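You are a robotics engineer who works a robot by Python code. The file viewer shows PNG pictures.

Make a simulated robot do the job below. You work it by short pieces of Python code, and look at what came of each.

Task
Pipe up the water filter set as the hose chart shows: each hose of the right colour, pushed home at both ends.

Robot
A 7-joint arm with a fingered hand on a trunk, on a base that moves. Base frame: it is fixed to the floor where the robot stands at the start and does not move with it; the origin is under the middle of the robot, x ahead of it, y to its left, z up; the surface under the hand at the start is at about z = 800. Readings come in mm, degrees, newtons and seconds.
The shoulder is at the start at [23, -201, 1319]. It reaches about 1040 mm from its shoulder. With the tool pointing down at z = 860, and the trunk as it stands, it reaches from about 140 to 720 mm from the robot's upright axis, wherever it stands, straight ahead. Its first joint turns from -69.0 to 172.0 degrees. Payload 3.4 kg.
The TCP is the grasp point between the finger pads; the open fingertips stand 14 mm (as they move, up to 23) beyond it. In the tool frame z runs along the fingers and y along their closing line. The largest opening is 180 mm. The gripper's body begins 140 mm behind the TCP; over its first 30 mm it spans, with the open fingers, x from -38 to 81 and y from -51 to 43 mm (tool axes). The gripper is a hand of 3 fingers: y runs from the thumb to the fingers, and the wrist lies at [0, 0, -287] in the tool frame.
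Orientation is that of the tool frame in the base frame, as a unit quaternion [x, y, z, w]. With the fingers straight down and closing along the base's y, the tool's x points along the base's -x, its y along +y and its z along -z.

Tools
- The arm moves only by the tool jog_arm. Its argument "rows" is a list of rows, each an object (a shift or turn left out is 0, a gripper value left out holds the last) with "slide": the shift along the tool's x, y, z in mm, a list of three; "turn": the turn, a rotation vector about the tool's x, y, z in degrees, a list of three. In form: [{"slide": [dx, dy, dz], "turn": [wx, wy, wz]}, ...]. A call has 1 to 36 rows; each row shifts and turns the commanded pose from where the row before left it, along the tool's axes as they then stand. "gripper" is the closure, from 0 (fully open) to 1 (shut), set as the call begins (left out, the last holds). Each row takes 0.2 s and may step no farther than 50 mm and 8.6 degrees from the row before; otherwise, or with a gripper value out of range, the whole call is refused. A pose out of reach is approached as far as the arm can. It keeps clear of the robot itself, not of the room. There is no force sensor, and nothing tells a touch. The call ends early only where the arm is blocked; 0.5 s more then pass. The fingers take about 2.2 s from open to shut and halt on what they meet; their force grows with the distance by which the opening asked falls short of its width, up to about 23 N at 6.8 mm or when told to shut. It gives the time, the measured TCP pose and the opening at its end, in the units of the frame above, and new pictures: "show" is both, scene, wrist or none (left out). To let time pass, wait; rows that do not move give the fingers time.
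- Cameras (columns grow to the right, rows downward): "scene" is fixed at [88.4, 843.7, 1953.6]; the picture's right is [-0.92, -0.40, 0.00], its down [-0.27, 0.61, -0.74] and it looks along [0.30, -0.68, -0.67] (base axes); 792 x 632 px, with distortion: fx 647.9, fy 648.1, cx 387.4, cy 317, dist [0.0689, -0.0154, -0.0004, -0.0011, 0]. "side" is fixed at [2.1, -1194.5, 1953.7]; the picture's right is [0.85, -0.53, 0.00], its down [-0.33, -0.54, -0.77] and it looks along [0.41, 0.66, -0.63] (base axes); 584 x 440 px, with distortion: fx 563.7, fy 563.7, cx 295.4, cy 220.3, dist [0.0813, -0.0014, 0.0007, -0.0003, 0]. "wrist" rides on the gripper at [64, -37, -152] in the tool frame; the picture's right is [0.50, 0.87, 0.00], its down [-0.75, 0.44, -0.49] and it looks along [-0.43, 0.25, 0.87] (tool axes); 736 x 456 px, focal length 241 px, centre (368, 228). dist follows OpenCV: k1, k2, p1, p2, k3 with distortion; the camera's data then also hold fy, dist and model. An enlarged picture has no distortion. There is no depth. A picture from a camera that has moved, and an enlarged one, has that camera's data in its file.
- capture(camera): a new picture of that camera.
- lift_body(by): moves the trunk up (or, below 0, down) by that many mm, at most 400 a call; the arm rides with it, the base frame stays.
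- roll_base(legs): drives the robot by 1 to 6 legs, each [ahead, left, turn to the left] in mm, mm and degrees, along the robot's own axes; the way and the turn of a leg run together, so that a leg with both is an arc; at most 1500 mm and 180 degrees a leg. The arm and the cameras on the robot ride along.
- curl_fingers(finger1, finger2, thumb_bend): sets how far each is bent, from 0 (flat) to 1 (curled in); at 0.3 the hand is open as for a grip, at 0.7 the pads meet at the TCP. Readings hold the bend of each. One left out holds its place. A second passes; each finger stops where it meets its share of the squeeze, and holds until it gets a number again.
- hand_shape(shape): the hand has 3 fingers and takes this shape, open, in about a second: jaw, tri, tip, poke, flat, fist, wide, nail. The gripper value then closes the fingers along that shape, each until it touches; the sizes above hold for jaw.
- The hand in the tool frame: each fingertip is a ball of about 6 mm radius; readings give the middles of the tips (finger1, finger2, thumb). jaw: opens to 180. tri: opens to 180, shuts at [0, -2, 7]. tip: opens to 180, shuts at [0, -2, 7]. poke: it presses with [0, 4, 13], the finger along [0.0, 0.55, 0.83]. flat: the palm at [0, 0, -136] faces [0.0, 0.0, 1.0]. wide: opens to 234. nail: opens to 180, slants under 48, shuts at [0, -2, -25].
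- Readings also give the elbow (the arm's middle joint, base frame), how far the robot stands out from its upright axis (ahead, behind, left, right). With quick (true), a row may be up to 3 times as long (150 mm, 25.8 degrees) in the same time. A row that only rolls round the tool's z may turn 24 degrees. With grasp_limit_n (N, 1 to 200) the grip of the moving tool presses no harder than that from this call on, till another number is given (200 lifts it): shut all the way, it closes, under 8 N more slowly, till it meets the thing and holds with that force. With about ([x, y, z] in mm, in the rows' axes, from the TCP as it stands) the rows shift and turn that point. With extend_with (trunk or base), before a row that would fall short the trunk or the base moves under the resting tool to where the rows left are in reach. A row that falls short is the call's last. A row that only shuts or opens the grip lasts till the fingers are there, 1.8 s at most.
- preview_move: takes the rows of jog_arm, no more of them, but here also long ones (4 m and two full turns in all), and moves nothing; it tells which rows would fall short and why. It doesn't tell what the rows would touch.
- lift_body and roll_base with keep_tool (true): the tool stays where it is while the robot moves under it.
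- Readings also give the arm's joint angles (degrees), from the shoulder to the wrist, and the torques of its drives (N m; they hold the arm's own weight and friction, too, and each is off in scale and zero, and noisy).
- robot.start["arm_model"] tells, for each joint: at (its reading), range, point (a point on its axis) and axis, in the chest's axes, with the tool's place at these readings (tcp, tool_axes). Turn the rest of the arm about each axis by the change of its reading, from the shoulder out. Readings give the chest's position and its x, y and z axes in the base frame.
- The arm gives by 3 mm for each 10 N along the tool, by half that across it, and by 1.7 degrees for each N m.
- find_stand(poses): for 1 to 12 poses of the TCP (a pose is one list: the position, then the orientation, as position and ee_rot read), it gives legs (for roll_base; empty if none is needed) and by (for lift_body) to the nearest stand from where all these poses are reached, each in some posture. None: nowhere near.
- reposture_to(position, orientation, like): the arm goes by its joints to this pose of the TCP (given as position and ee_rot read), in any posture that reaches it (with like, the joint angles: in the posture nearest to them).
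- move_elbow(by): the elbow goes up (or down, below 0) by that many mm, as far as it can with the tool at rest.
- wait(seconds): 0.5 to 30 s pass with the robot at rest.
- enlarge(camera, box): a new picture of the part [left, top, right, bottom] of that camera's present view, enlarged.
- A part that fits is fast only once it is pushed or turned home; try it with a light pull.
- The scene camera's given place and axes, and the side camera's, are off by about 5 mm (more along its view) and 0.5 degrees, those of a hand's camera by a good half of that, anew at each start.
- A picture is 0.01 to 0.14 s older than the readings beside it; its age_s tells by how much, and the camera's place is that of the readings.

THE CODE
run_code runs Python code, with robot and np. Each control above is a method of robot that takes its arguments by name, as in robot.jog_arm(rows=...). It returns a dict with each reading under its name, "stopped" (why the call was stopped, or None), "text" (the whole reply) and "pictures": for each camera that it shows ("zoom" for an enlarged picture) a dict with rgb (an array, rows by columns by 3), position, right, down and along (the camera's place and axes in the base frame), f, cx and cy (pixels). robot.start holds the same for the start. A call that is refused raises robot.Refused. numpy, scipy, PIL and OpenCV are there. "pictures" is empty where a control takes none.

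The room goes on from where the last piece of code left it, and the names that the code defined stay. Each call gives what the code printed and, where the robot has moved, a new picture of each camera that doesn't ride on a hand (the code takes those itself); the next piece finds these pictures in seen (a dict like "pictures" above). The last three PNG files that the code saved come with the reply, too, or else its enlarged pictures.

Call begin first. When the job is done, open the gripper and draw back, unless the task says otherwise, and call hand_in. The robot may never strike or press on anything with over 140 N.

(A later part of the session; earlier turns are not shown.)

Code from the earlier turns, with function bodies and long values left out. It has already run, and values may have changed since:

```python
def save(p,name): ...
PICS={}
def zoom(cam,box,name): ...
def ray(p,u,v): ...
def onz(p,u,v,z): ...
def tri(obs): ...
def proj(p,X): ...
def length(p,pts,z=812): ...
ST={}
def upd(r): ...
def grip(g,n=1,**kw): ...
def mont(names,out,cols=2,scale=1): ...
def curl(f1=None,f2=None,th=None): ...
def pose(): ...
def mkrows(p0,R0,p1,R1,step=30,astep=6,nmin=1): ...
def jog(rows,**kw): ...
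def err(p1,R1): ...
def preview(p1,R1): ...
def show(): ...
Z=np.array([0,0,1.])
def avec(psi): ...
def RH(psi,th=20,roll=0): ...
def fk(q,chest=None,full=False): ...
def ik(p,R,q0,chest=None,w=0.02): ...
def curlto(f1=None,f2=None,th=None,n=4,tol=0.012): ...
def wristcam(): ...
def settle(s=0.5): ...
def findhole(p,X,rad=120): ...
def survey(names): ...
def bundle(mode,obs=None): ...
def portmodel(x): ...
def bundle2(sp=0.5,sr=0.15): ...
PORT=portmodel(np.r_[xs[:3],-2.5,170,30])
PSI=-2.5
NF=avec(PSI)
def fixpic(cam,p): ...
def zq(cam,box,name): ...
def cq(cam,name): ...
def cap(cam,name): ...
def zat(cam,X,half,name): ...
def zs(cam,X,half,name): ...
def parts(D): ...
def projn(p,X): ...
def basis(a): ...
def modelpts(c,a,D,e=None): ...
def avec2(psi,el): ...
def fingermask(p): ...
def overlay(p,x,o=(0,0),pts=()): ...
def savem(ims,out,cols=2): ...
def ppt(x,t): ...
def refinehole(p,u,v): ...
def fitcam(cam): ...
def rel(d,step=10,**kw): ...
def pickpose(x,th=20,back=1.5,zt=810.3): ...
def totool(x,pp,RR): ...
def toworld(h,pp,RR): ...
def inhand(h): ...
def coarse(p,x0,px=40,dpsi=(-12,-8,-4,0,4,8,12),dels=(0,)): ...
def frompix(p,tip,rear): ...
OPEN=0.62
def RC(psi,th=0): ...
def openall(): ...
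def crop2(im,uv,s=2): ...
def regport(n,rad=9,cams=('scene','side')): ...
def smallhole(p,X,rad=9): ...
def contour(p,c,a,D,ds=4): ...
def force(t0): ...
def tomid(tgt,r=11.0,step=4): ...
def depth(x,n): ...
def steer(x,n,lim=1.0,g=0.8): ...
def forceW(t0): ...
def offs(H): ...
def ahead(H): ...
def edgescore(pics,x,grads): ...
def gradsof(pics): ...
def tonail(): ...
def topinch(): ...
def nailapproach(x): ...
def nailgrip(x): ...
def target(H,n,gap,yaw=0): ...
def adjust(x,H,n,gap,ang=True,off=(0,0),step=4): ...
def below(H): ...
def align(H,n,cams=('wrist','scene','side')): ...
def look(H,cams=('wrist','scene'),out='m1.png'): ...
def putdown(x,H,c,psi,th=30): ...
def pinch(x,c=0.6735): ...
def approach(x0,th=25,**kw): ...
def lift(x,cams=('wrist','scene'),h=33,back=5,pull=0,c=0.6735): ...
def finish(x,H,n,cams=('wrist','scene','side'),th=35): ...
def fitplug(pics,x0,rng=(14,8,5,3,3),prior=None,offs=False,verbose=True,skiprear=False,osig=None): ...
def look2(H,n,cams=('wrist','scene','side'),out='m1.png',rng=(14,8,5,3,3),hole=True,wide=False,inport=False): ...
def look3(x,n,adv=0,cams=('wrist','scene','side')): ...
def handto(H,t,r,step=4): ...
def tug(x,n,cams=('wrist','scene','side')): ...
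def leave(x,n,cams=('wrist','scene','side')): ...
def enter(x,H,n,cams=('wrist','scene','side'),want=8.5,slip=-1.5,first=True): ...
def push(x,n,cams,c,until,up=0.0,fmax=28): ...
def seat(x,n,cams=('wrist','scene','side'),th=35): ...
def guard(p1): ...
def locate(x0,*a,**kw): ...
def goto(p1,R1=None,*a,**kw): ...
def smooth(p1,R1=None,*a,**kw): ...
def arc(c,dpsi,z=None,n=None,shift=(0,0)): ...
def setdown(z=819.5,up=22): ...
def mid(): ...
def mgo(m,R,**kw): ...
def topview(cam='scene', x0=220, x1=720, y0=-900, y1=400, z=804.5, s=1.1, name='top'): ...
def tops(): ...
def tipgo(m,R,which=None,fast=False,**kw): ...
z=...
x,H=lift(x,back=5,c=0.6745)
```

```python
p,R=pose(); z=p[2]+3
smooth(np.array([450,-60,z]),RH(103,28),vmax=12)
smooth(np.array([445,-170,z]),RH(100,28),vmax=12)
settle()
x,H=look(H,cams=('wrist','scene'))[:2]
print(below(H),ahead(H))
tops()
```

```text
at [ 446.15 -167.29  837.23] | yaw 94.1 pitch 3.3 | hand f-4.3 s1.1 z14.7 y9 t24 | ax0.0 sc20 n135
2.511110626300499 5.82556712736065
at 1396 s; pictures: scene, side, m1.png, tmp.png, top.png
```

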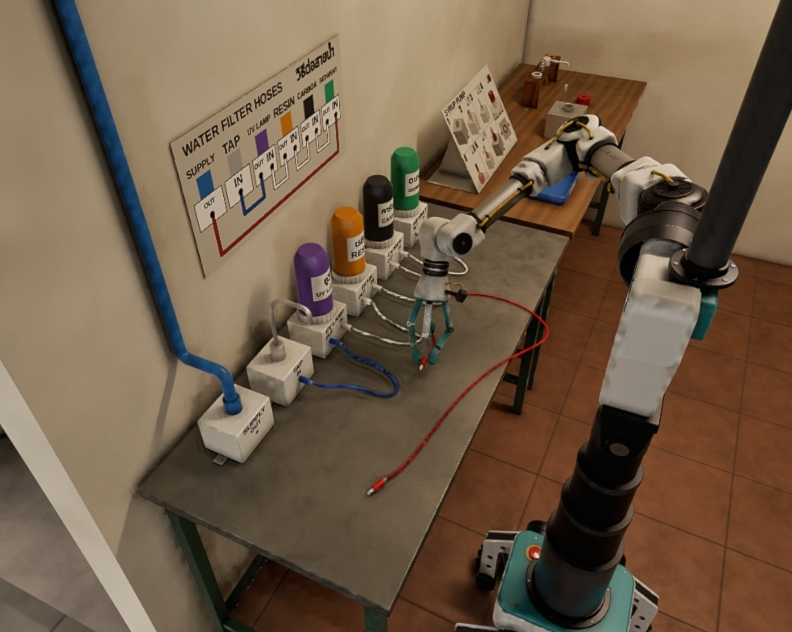

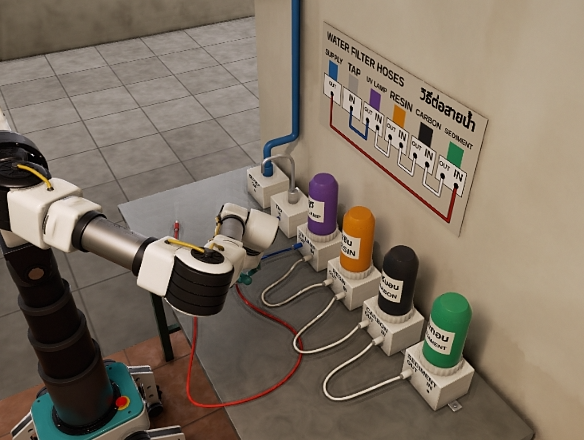

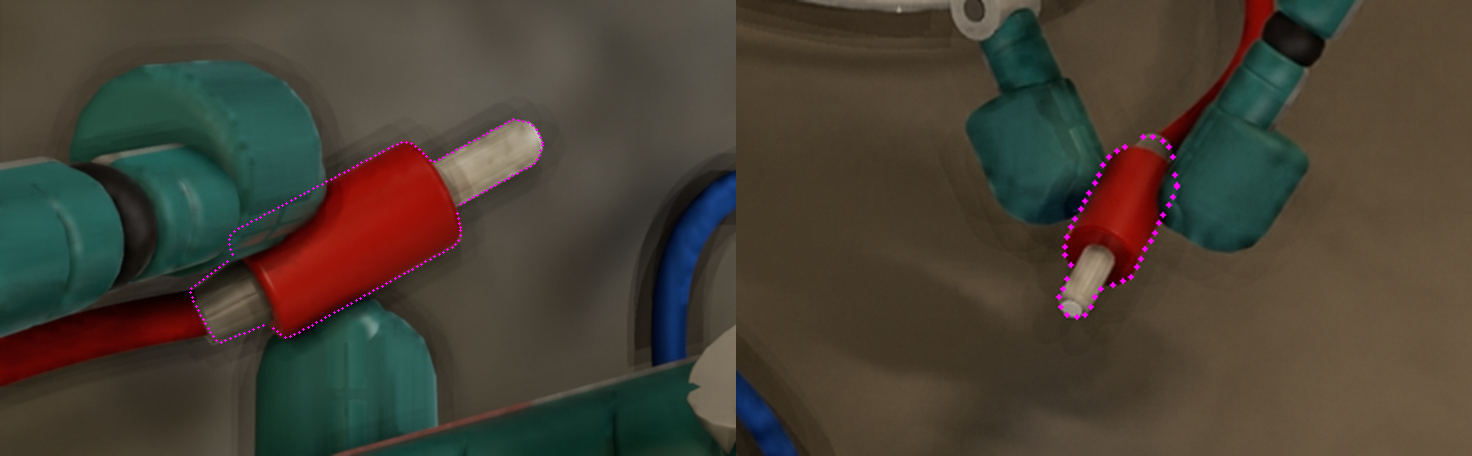

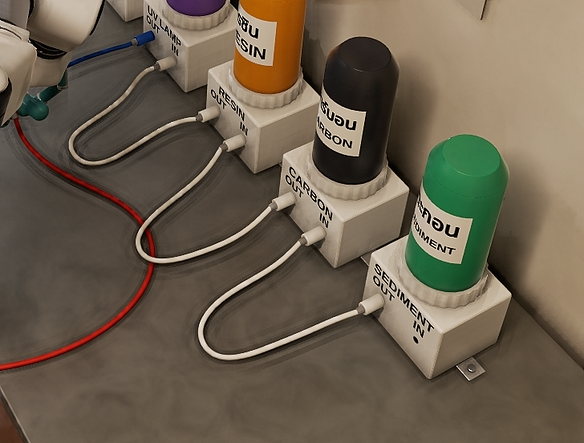

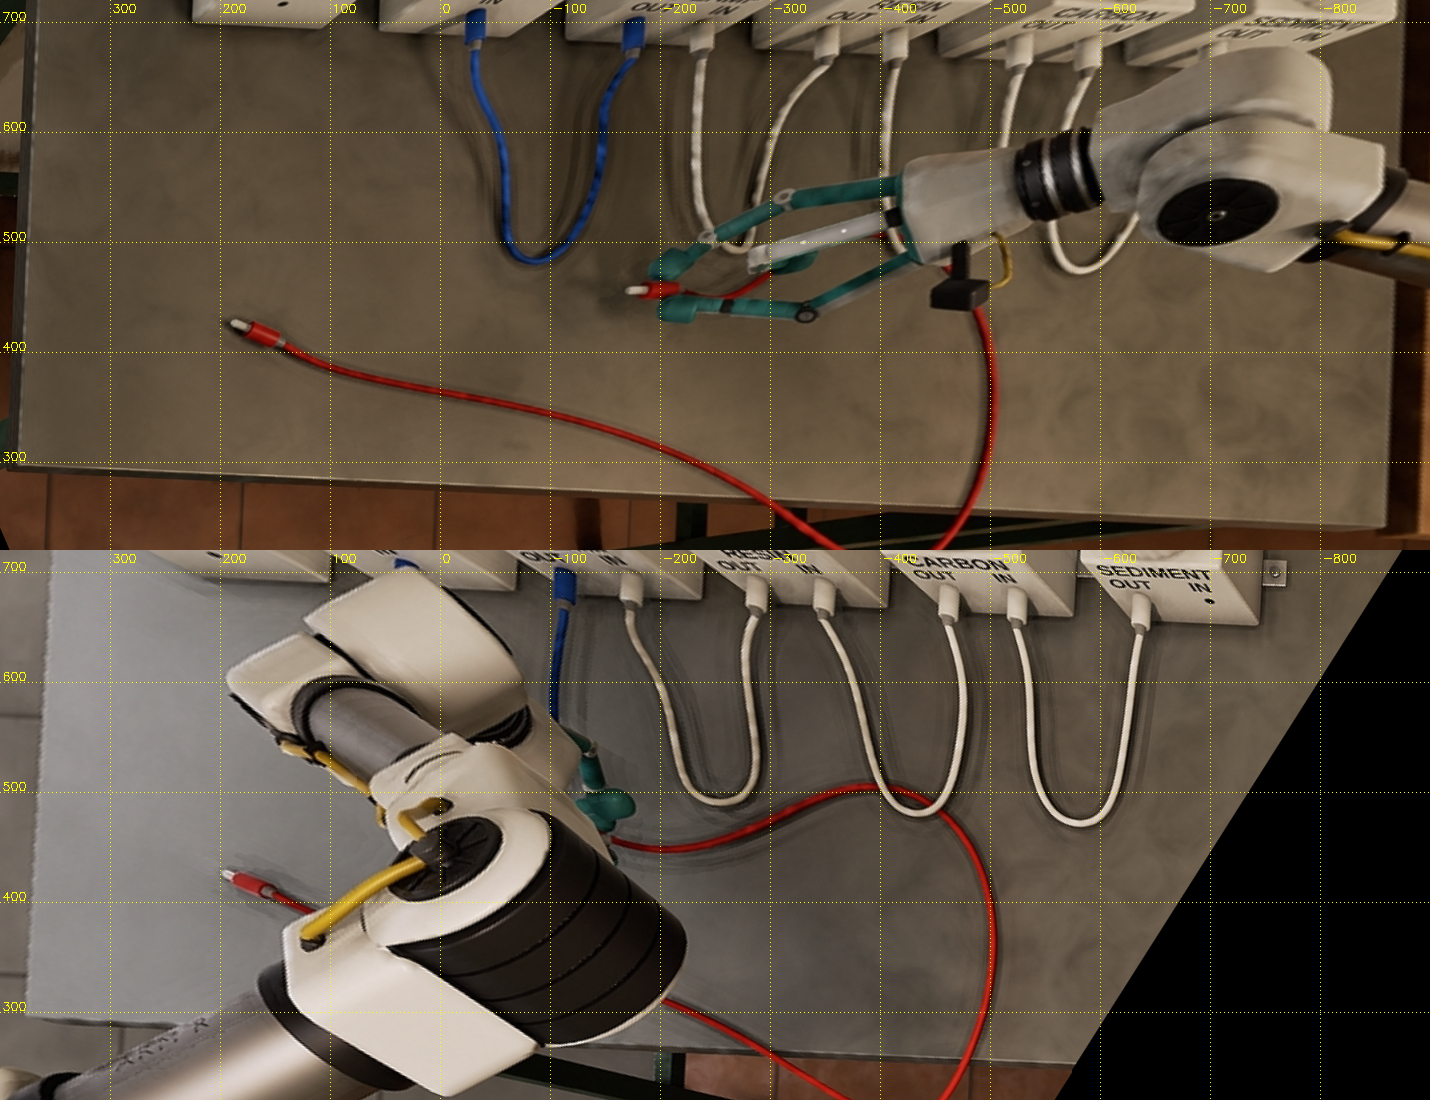

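```python
smooth(np.array([432,-150,z]),RH(100,28),vmax=12)
setdown(820,up=70)
Rk=RH(180,3)
tipgo([400,-440,900],Rk,which=2,fast=True)
settle()
print(ST['joint angles'])
tops()
```

```text
[84.3, 83.5, -104.5, 126.5, 78.6, -76.6, -75.5]
at 1408 s; pictures: scene, side, tmp.png, top.png
```

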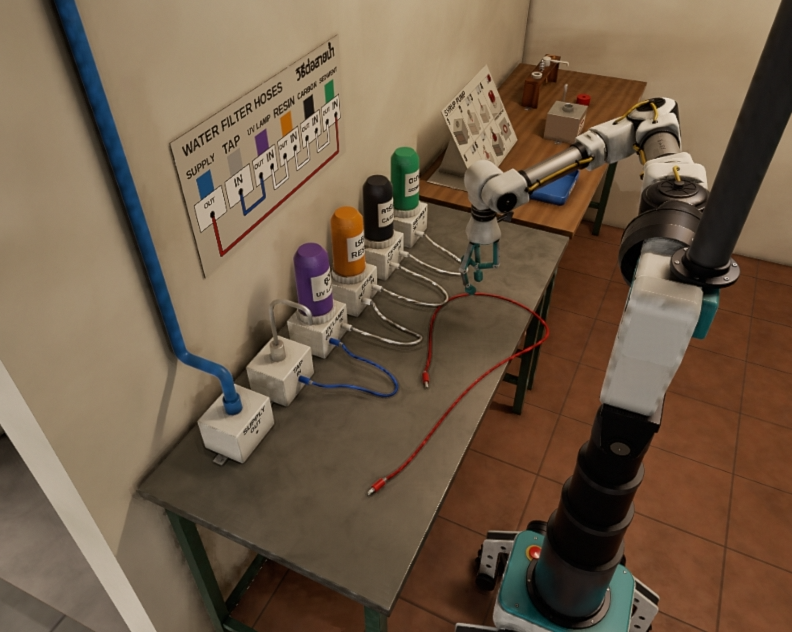

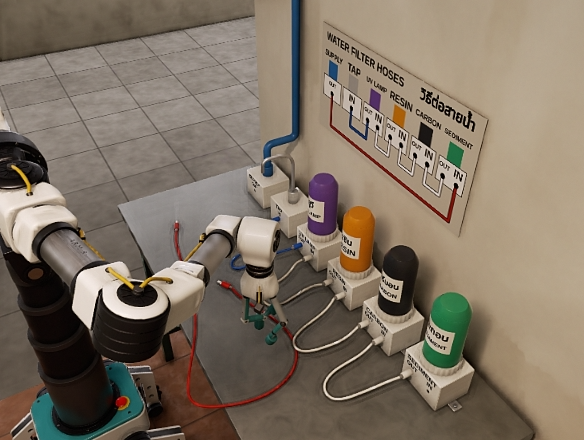

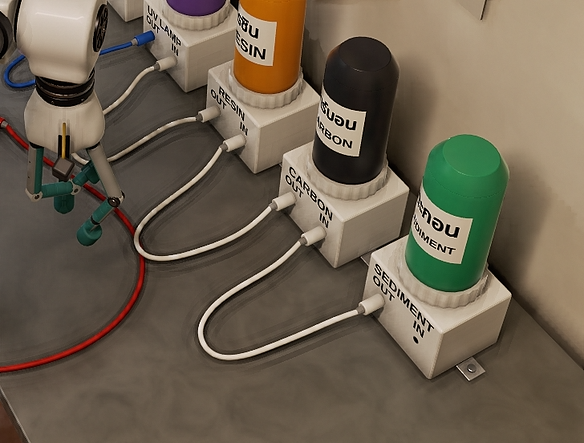

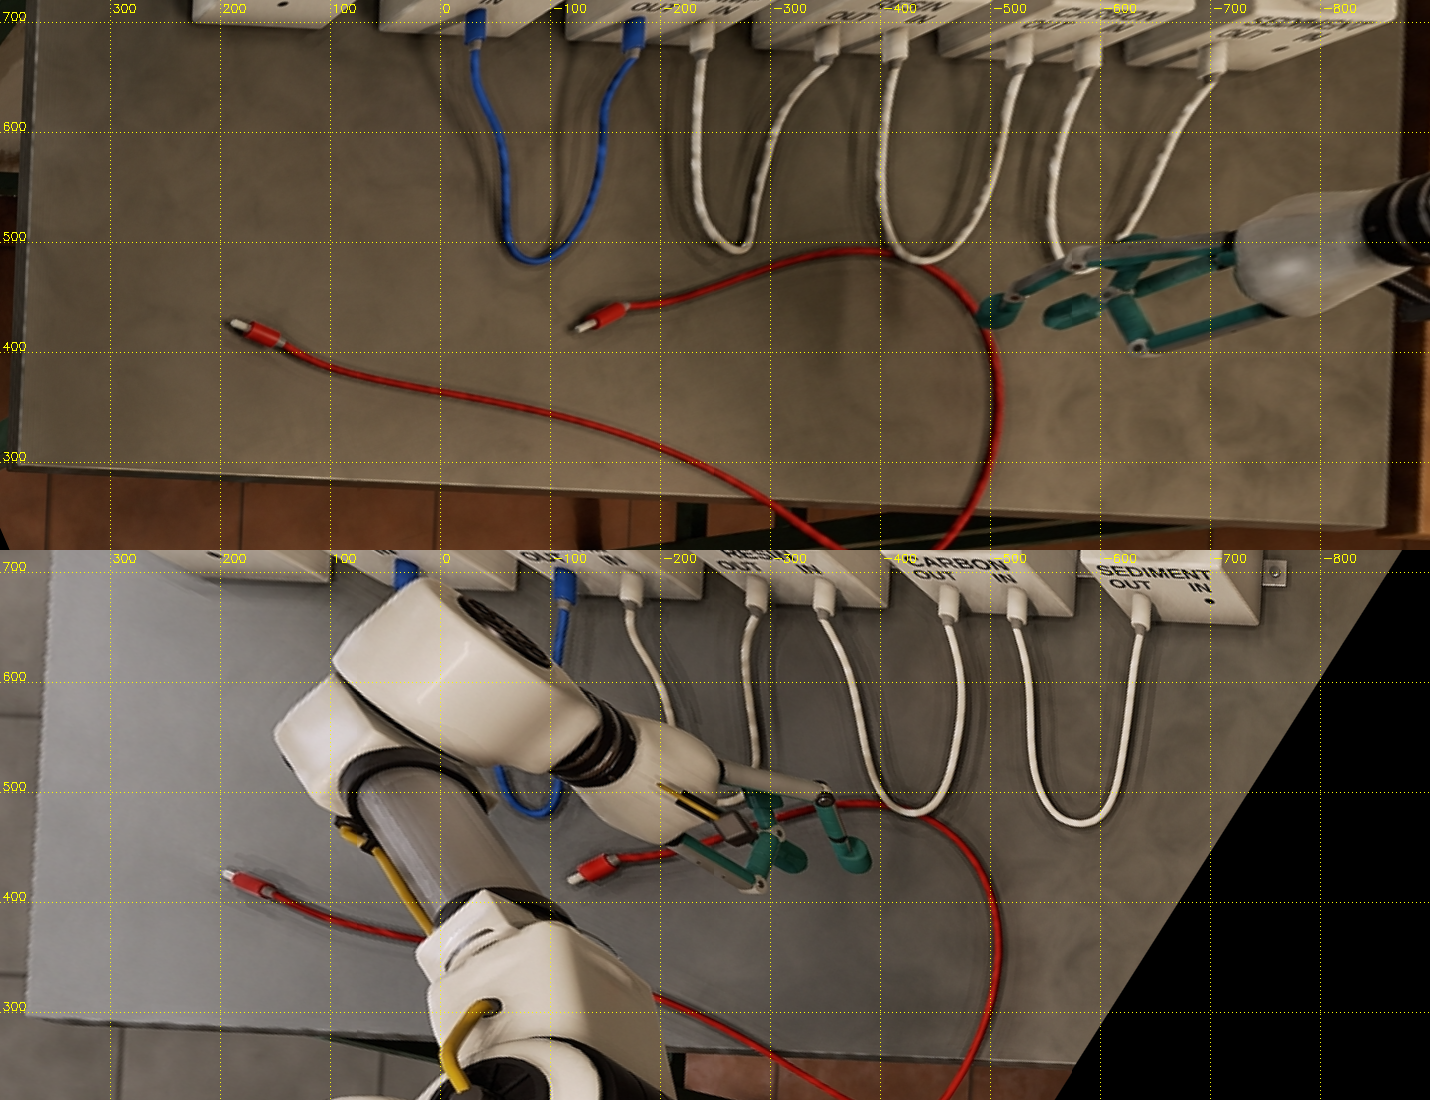

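```python
tipgo([405,-496,850],Rk,fast=True)
tipgo([405,-496,820],Rk,fast=True,step=10)
tipgo([405,-496,808.3],Rk,fast=True,step=4)
curl(1.0,0.65,0.65)
print(preview(np.array([400,-760,820.]),Rk)['text'][:100])
tipgo([405,-640,808.3],Rk,vmax=10)
settle()
print(ST['joint angles'],ST['elbow'],ST['fingertips'])
tops()
```

```text
every row is in reach
fingertips at the last pose, as now bent (base frame): [[446.0, -761.0, 889.0]
[72.9, 83.1, -103.0, 90.1, 88.0, -62.3, -112.3] [91.1, -582.4, 1290.3] [[-37.1, -22.2, -69.9], [-15.8, 9.5, 6.7], [0.5, -17.8, 8.1]]
at 1419 s; pictures: scene, side, tmp.png, top.png
```

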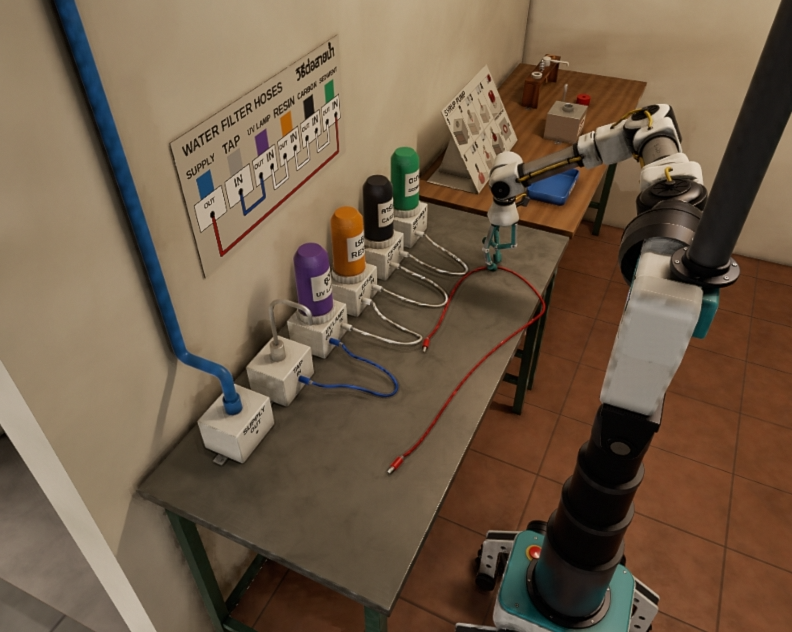

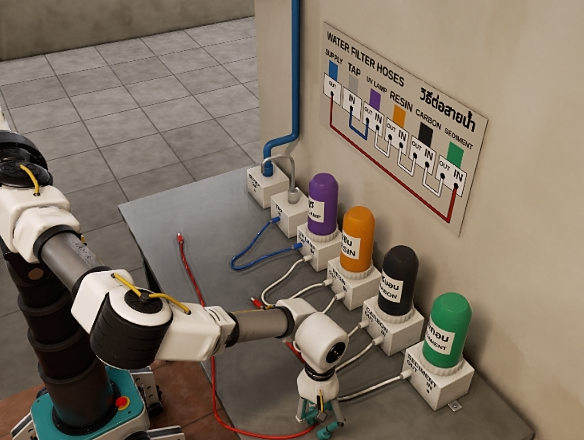

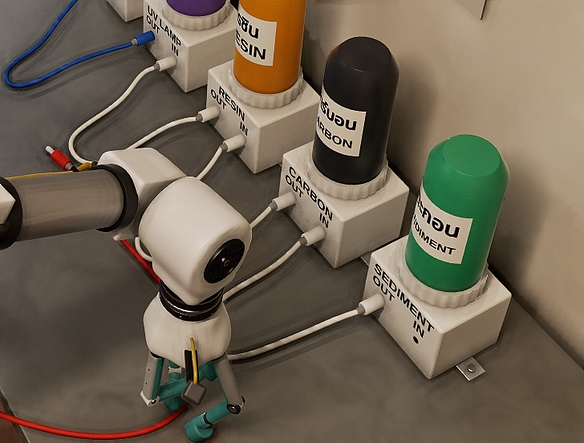

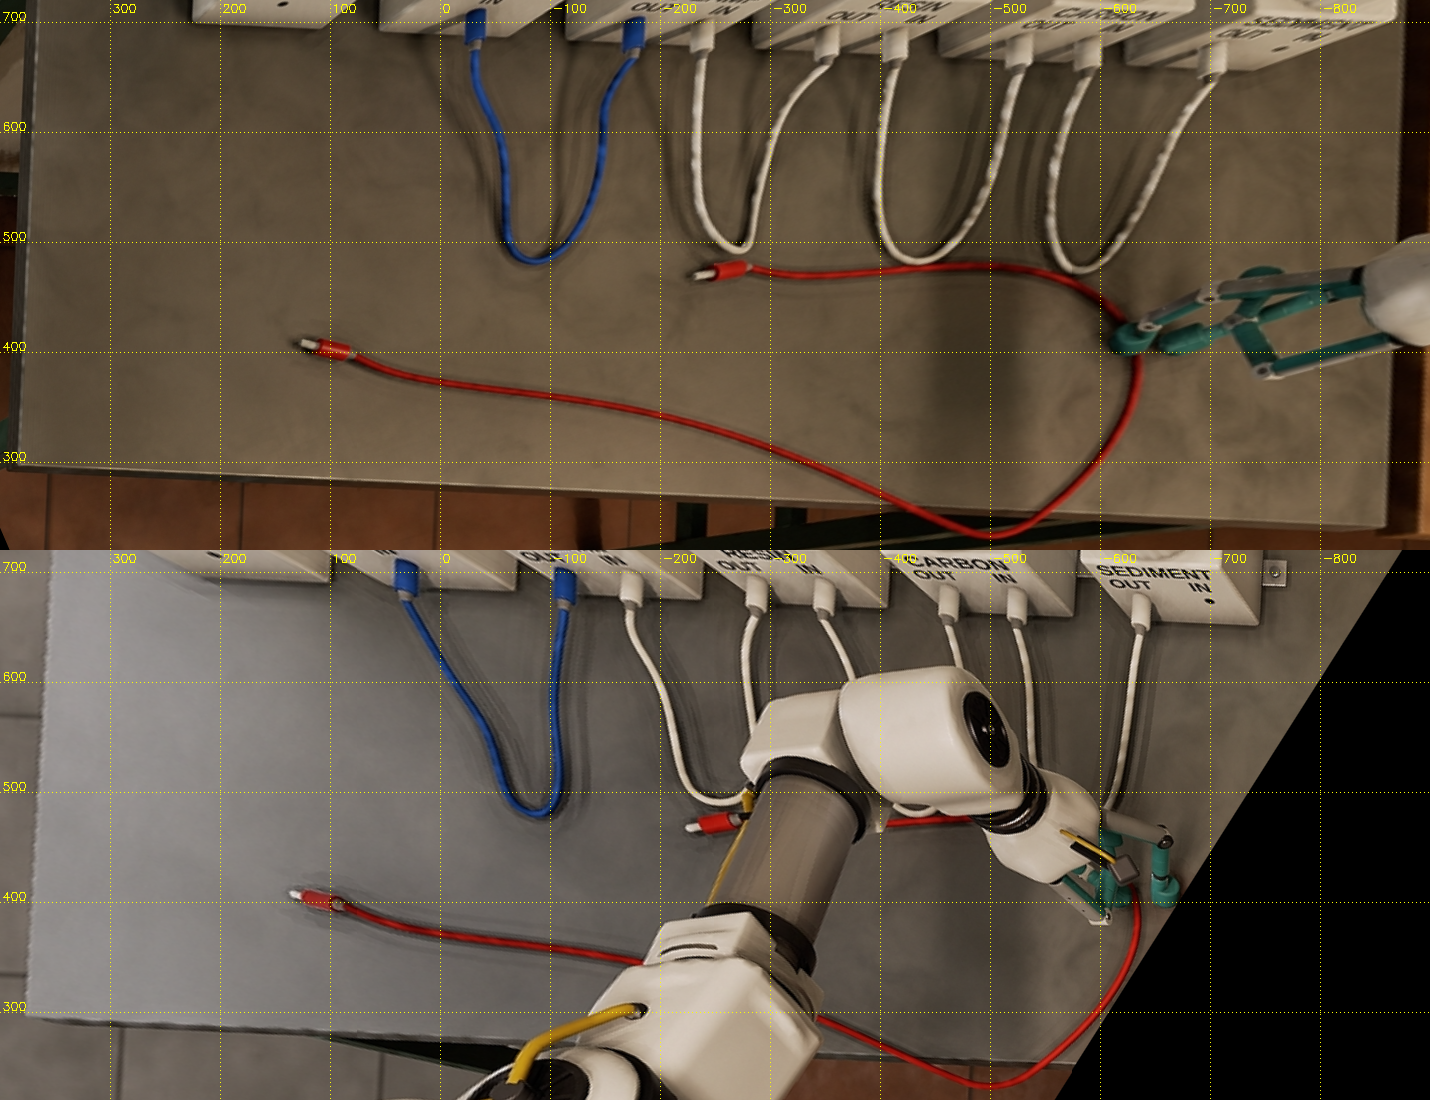

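```python
tipgo([402,-730,808.3],RH(170,3),vmax=10)
curl(1.0,OPEN,OPEN)
rel(Z*80,step=12)
goto(np.array([420,-400,930.]),RH(120,15))
goto(np.array([400,0,900.]),RH(78,27))
settle()
print(ST['joint angles'])
tops()
q=zs('scene',[400,0,808],90,'p2')
```

```text
[65.5, 49.6, -96.2, 135.9, 54.8, -58.4, 72.4]
at 1435 s; pictures: scene, side, tmp.png, top.png, p2.png
```

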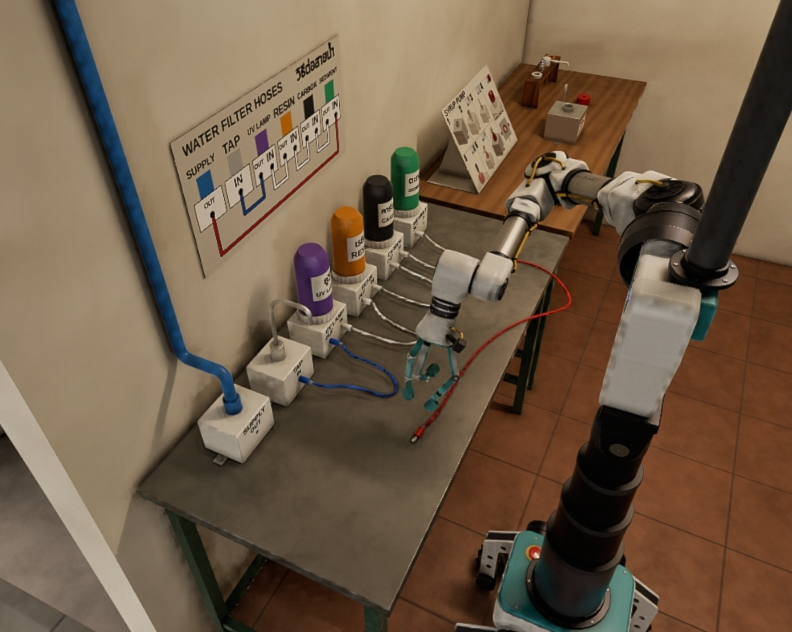

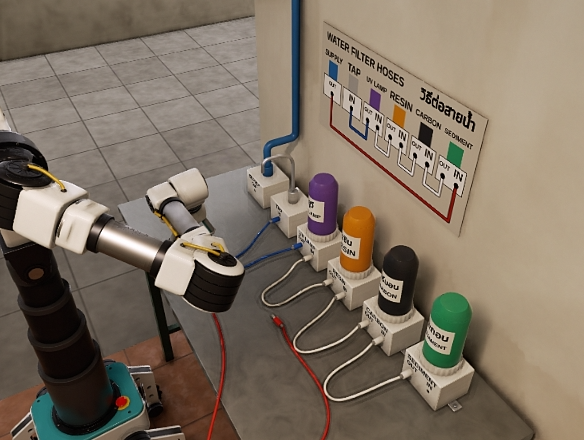

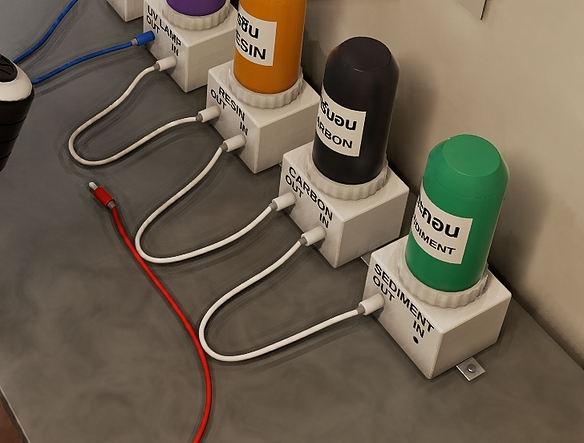

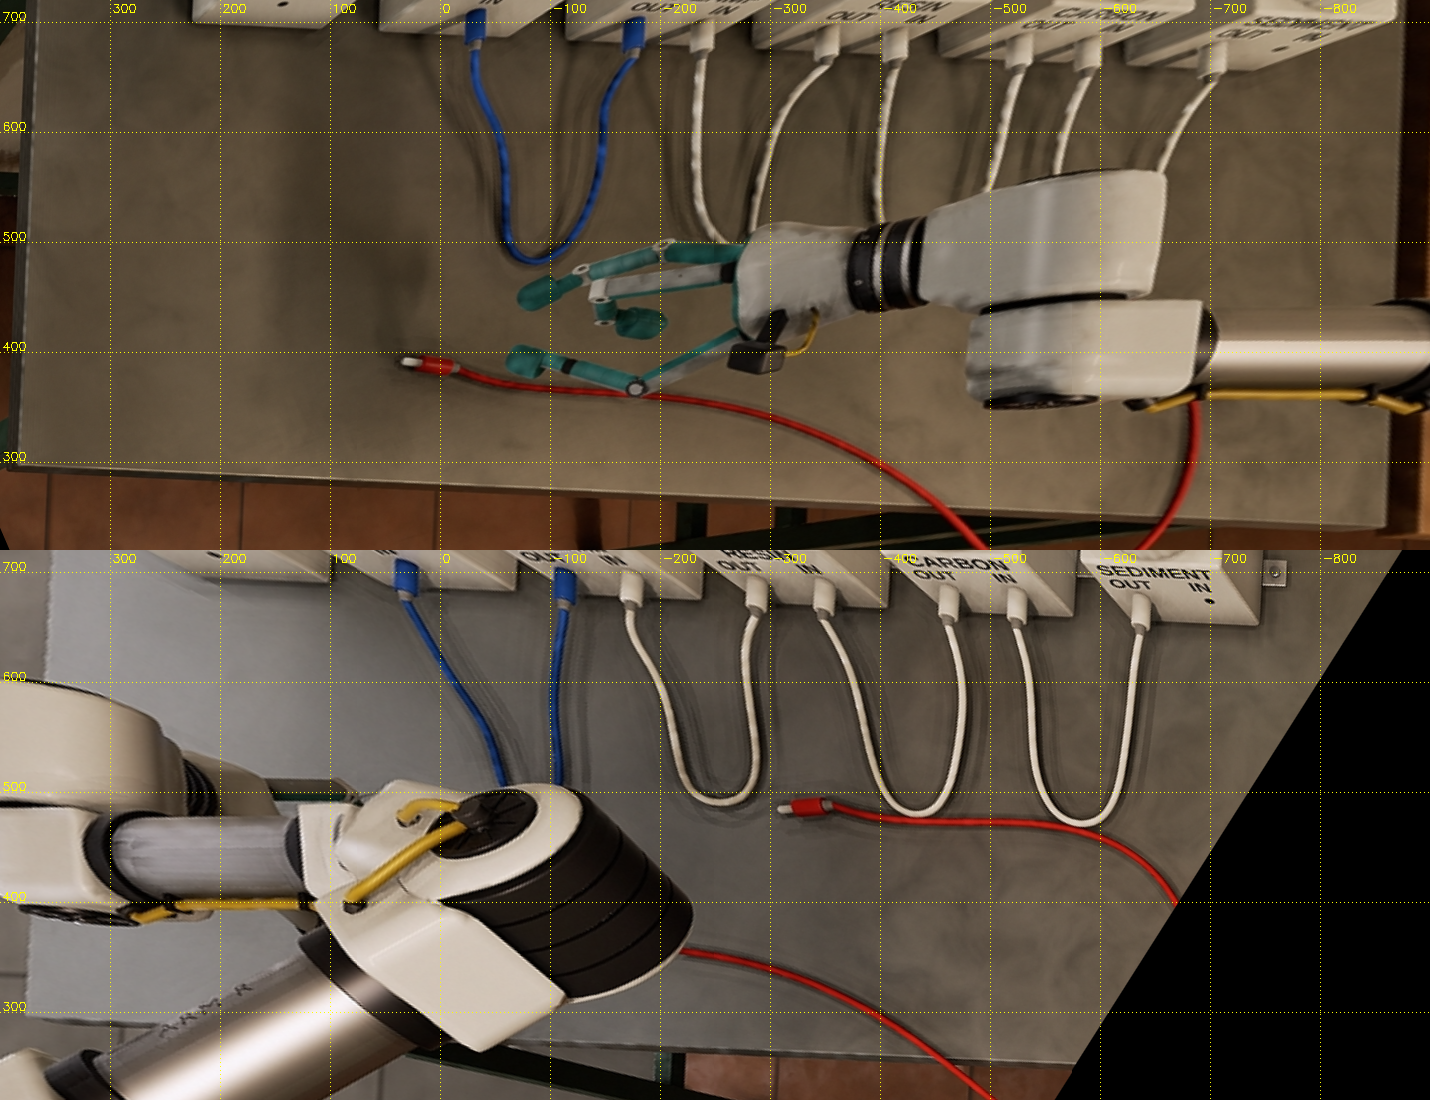

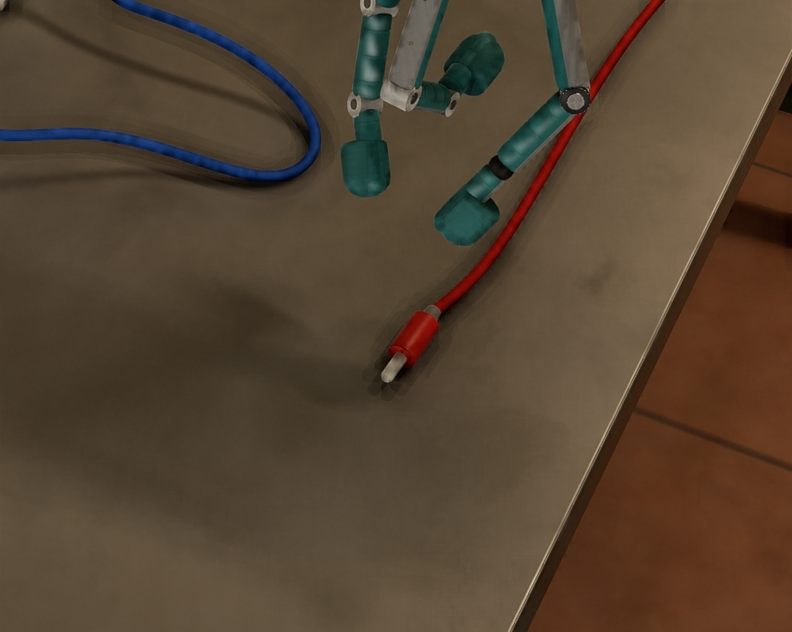

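```python
x=frompix(PICS['p2'],(386,379),(437,309)); print(x)
x=locate(x)
x=approach(x,th=29,back=6,hover=35)
x,H=lift(x,back=6,c=0.675,h=24)
print(lift.ok,ST['joint angles'])
print(preview(PORT['sup']-NF*30+Z*10,RH(PSI-10,30))['text'][:300])
if lift.ok:
    p,R=pose(); z=p[2]
    smooth(np.array([470,140,z]),RH(58,29),vmax=12)
    settle()
    x,H=look(H,cams=('wrist','scene'))[:2]
    print(below(H),ahead(H))
    tops()
```

```text
[385.9    8.15 808.3   80.92  -2.  ]
fit [386.52   8.52 808.3   81.93  -0.73] n [99] rms 0.35
fit [386.81   8.65 808.31  81.72  -0.89] n [154] rms 0.4
fit [386.95   8.98 808.27  81.68  -0.83] n [192] rms 0.62
to go [ -0.56  -0.43 -13.85] yaw err [ 0.04 -0.02  0.04]
closed -3.4 [387.3, 5.6, 817.9] [[-10.6, 7.0, 8.0], [0.2, -13.9, 6.9]] [-0.5  0.1  0.6]
  down 2 [388.2, 6.4, 817.6] [ 0.5 -0.2 -3.7] [[-12.4, 7.8, 8.0], [-0.3, -13.6, 7.5]]
at [388.06  12.34 815.24] | yaw 90.7 pitch -4.2 | hand f-0.4 s-0.1 z10.4 y-8 t33 | ax0.0 sc20 n148
below -0.2 ahead 5.9 [[-10.0, 8.8, 8.4], [-0.3, -12.0, 6.3]]
at [390.67  12.23 829.3 ] | yaw 87.7 pitch -1.2 | hand f0.4 s2.9 z12.4 y-4 t30 | ax0.0 sc20 n151
below 1.1 ahead 6.2 [[-10.7, 10.7, 8.4], [-0.3, -8.9, 8.3]]
True [59.1, 48.6, -99.4, 130.7, 48.7, -51.5, 67.0]
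every row is in reach
fingertips at the last pose, as now bent (base frame): [[595.0, 183.0, 888.0], [664.0, 153.0, 840.0], [668.0, 175.0, 840.0]]
at [475.38 142.89 826.24] | yaw 58.0 pitch -8.7 | hand f-0.8 s3.2 z12.6 y4 t38 | ax0.0 sc17 n139
1.3993629070934122 5.4044498470396976
at 1453 s; pictures: scene, side, m1.png, tmp.png, top.png
```

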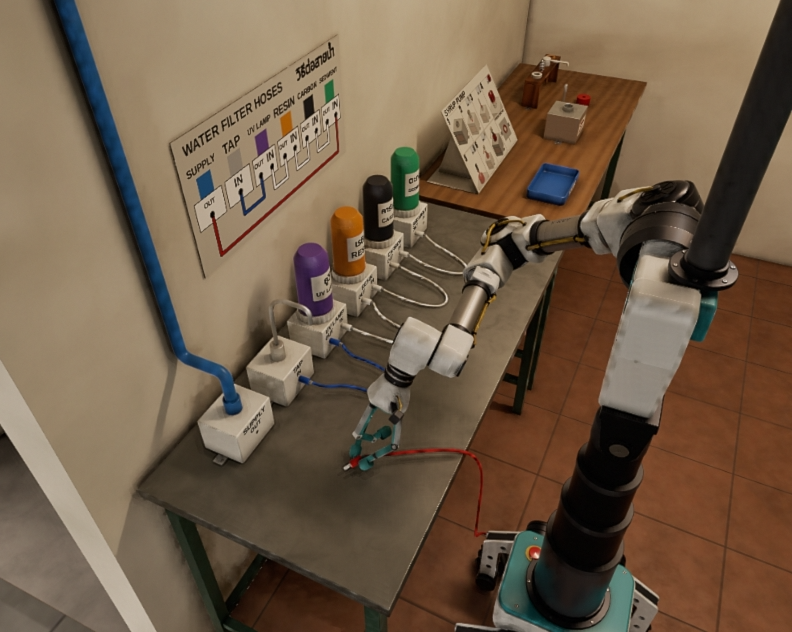

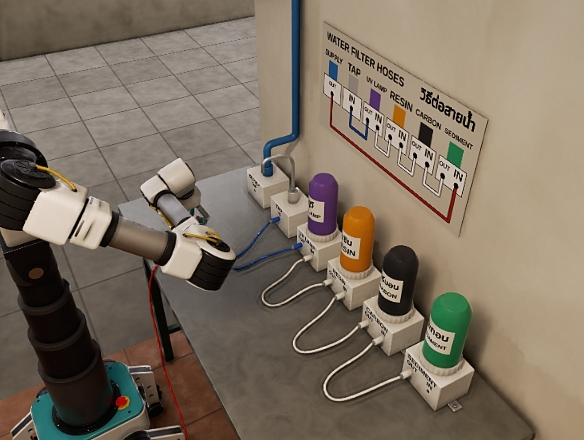

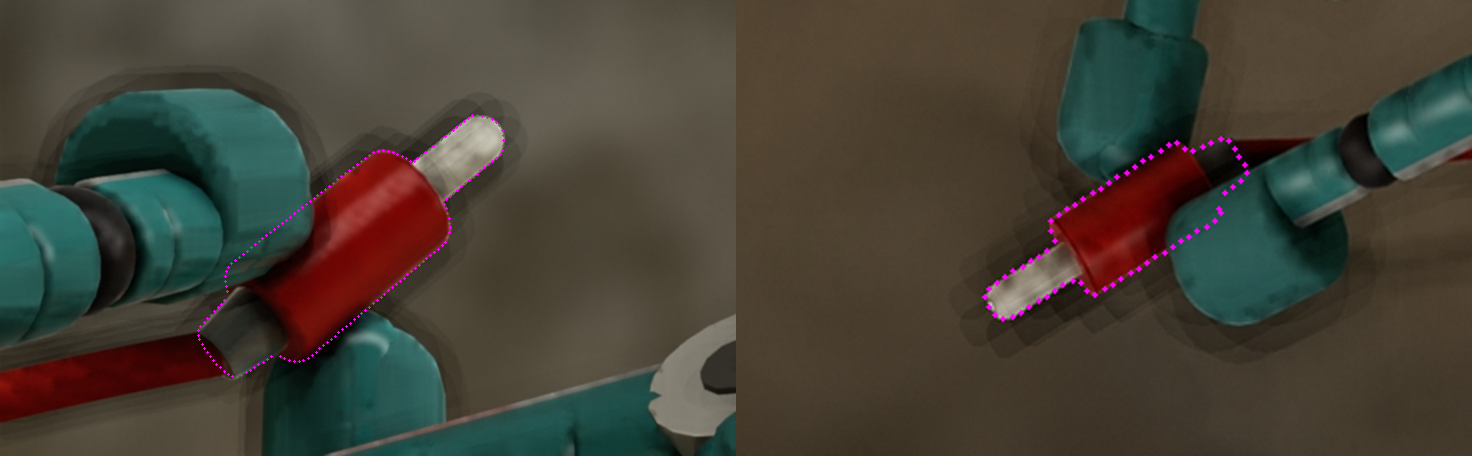

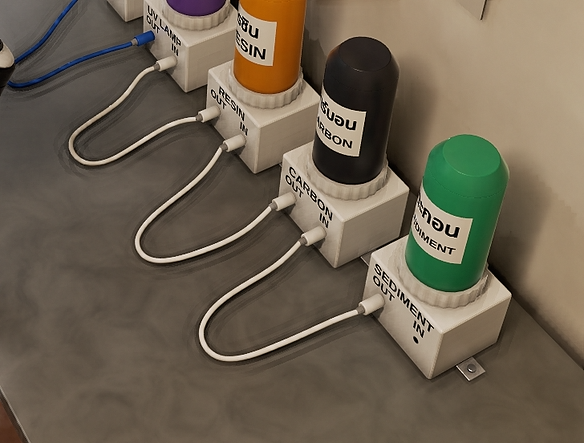

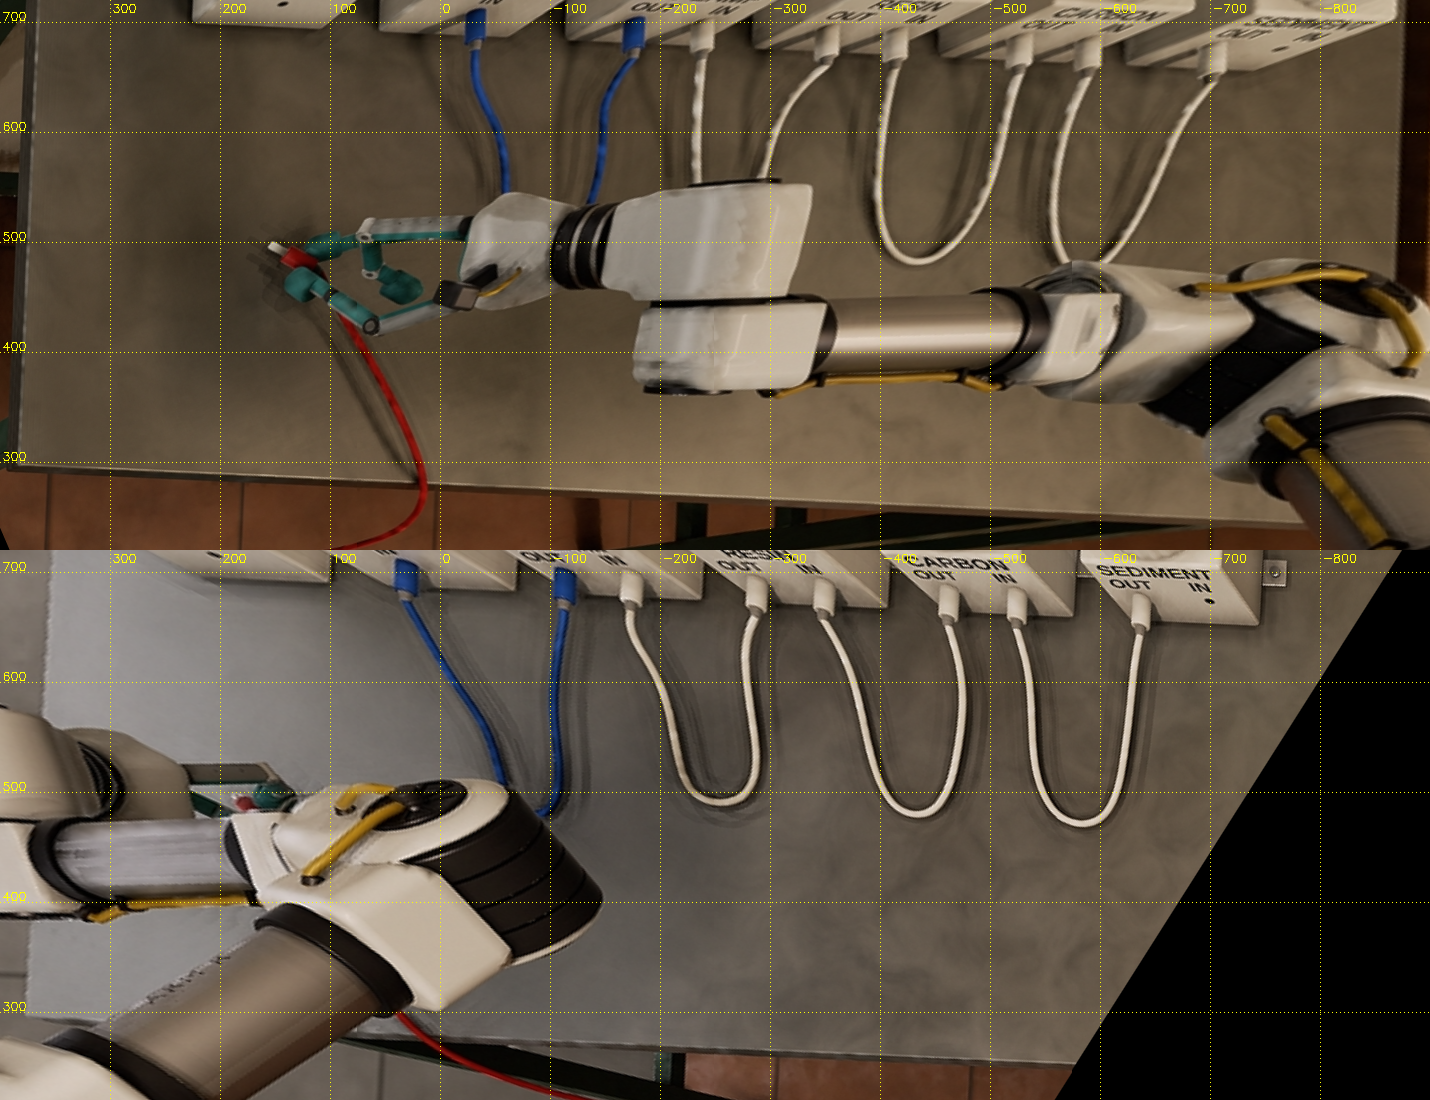

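```python
q=zs('scene',[230,-20,450],90,'p2')
q=zs('side',[230,-50,400],110,'p3')
q=zs('scene',[230,-100,100],60,'p4')
print(ST['stands out'],ST['fingertips'],ST['bend'])
```

```text
[499.0, 256.0, 240.0, 397.0] [[-37.1, -22.2, -69.9], [-11.0, 11.4, 8.1], [-0.3, -8.9, 8.3]] [1.0, 0.66, 0.7]
at 1453 s; pictures: p2.png, p3.png, p4.png
```

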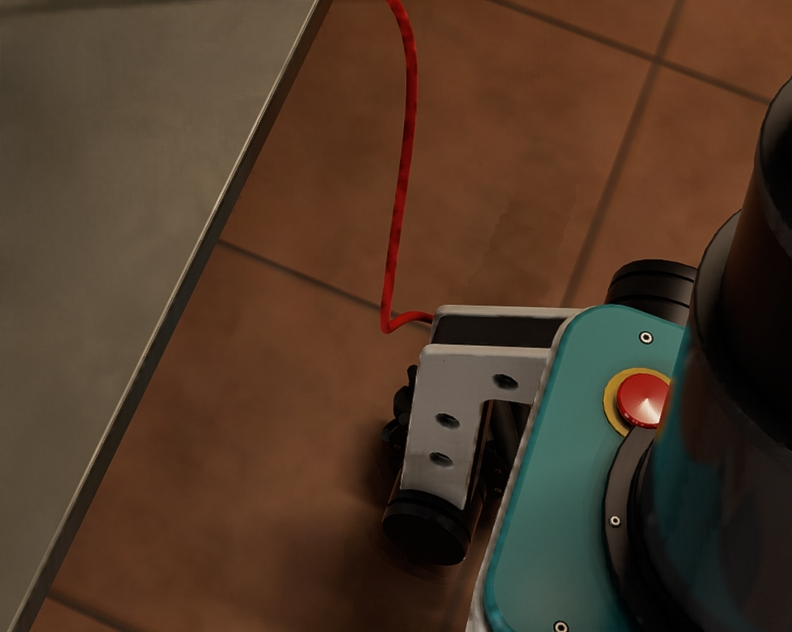

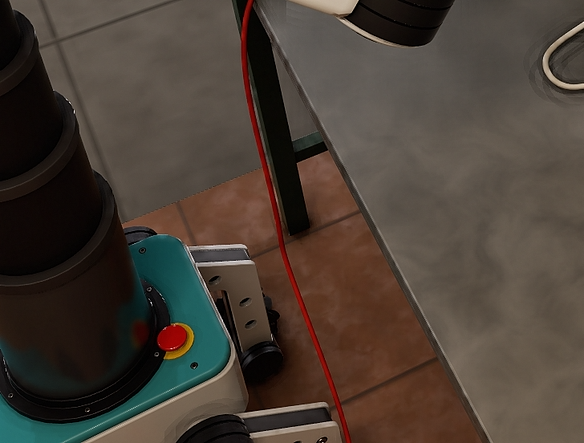

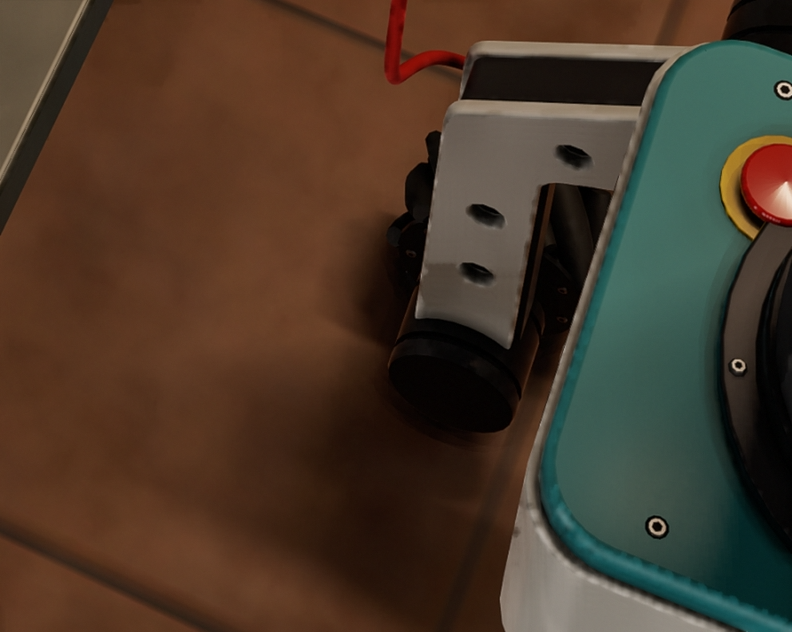

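```python
def chk():
    global x,H
    settle()
    x,H=look(H,cams=('wrist','scene'))[:2]
    b,a=below(H),ahead(H); print('  below %.1f ahead %.1f'%(b,a),ST['fingertips'][1:])
    return b<3.5 and a>2.5
for P_,ps in (([505,153,z+2],50),([540,162,z+4],38),([575,168,z+6],24)):
    smooth(np.array(P_,float),RH(ps,29),vmax=6,amax=2)
    if not chk(): print('stop'); break
q=zs('scene',[230,-20,450],90,'p2')
```

```text
at [509.84 154.44 830.82] | yaw 49.0 pitch -10.0 | hand f-1.0 s3.2 z12.6 y4 t39 | ax0.0 sc17 n132
  below 1.6 ahead 5.2 [[-10.9, 11.5, 7.8], [-0.3, -8.9, 8.3]]
at [547.33 162.17 832.25] | yaw 37.1 pitch -10.6 | hand f-1.3 s3.1 z12.7 y4 t40 | ax0.0 sc17 n132
  below 1.8 ahead 5.1 [[-10.9, 11.5, 7.8], [-0.3, -8.9, 8.3]]
at [579.71 167.85 833.48] | yaw 24.7 pitch -8.9 | hand f-1.9 s3.1 z13.6 y2 t38 | ax0.0 sc17 n125
  below 3.0 ahead 5.2 [[-10.9, 11.5, 7.8], [-0.3, -8.9, 8.3]]
at 1469 s; pictures: scene, side, m1.png, p2.png
```

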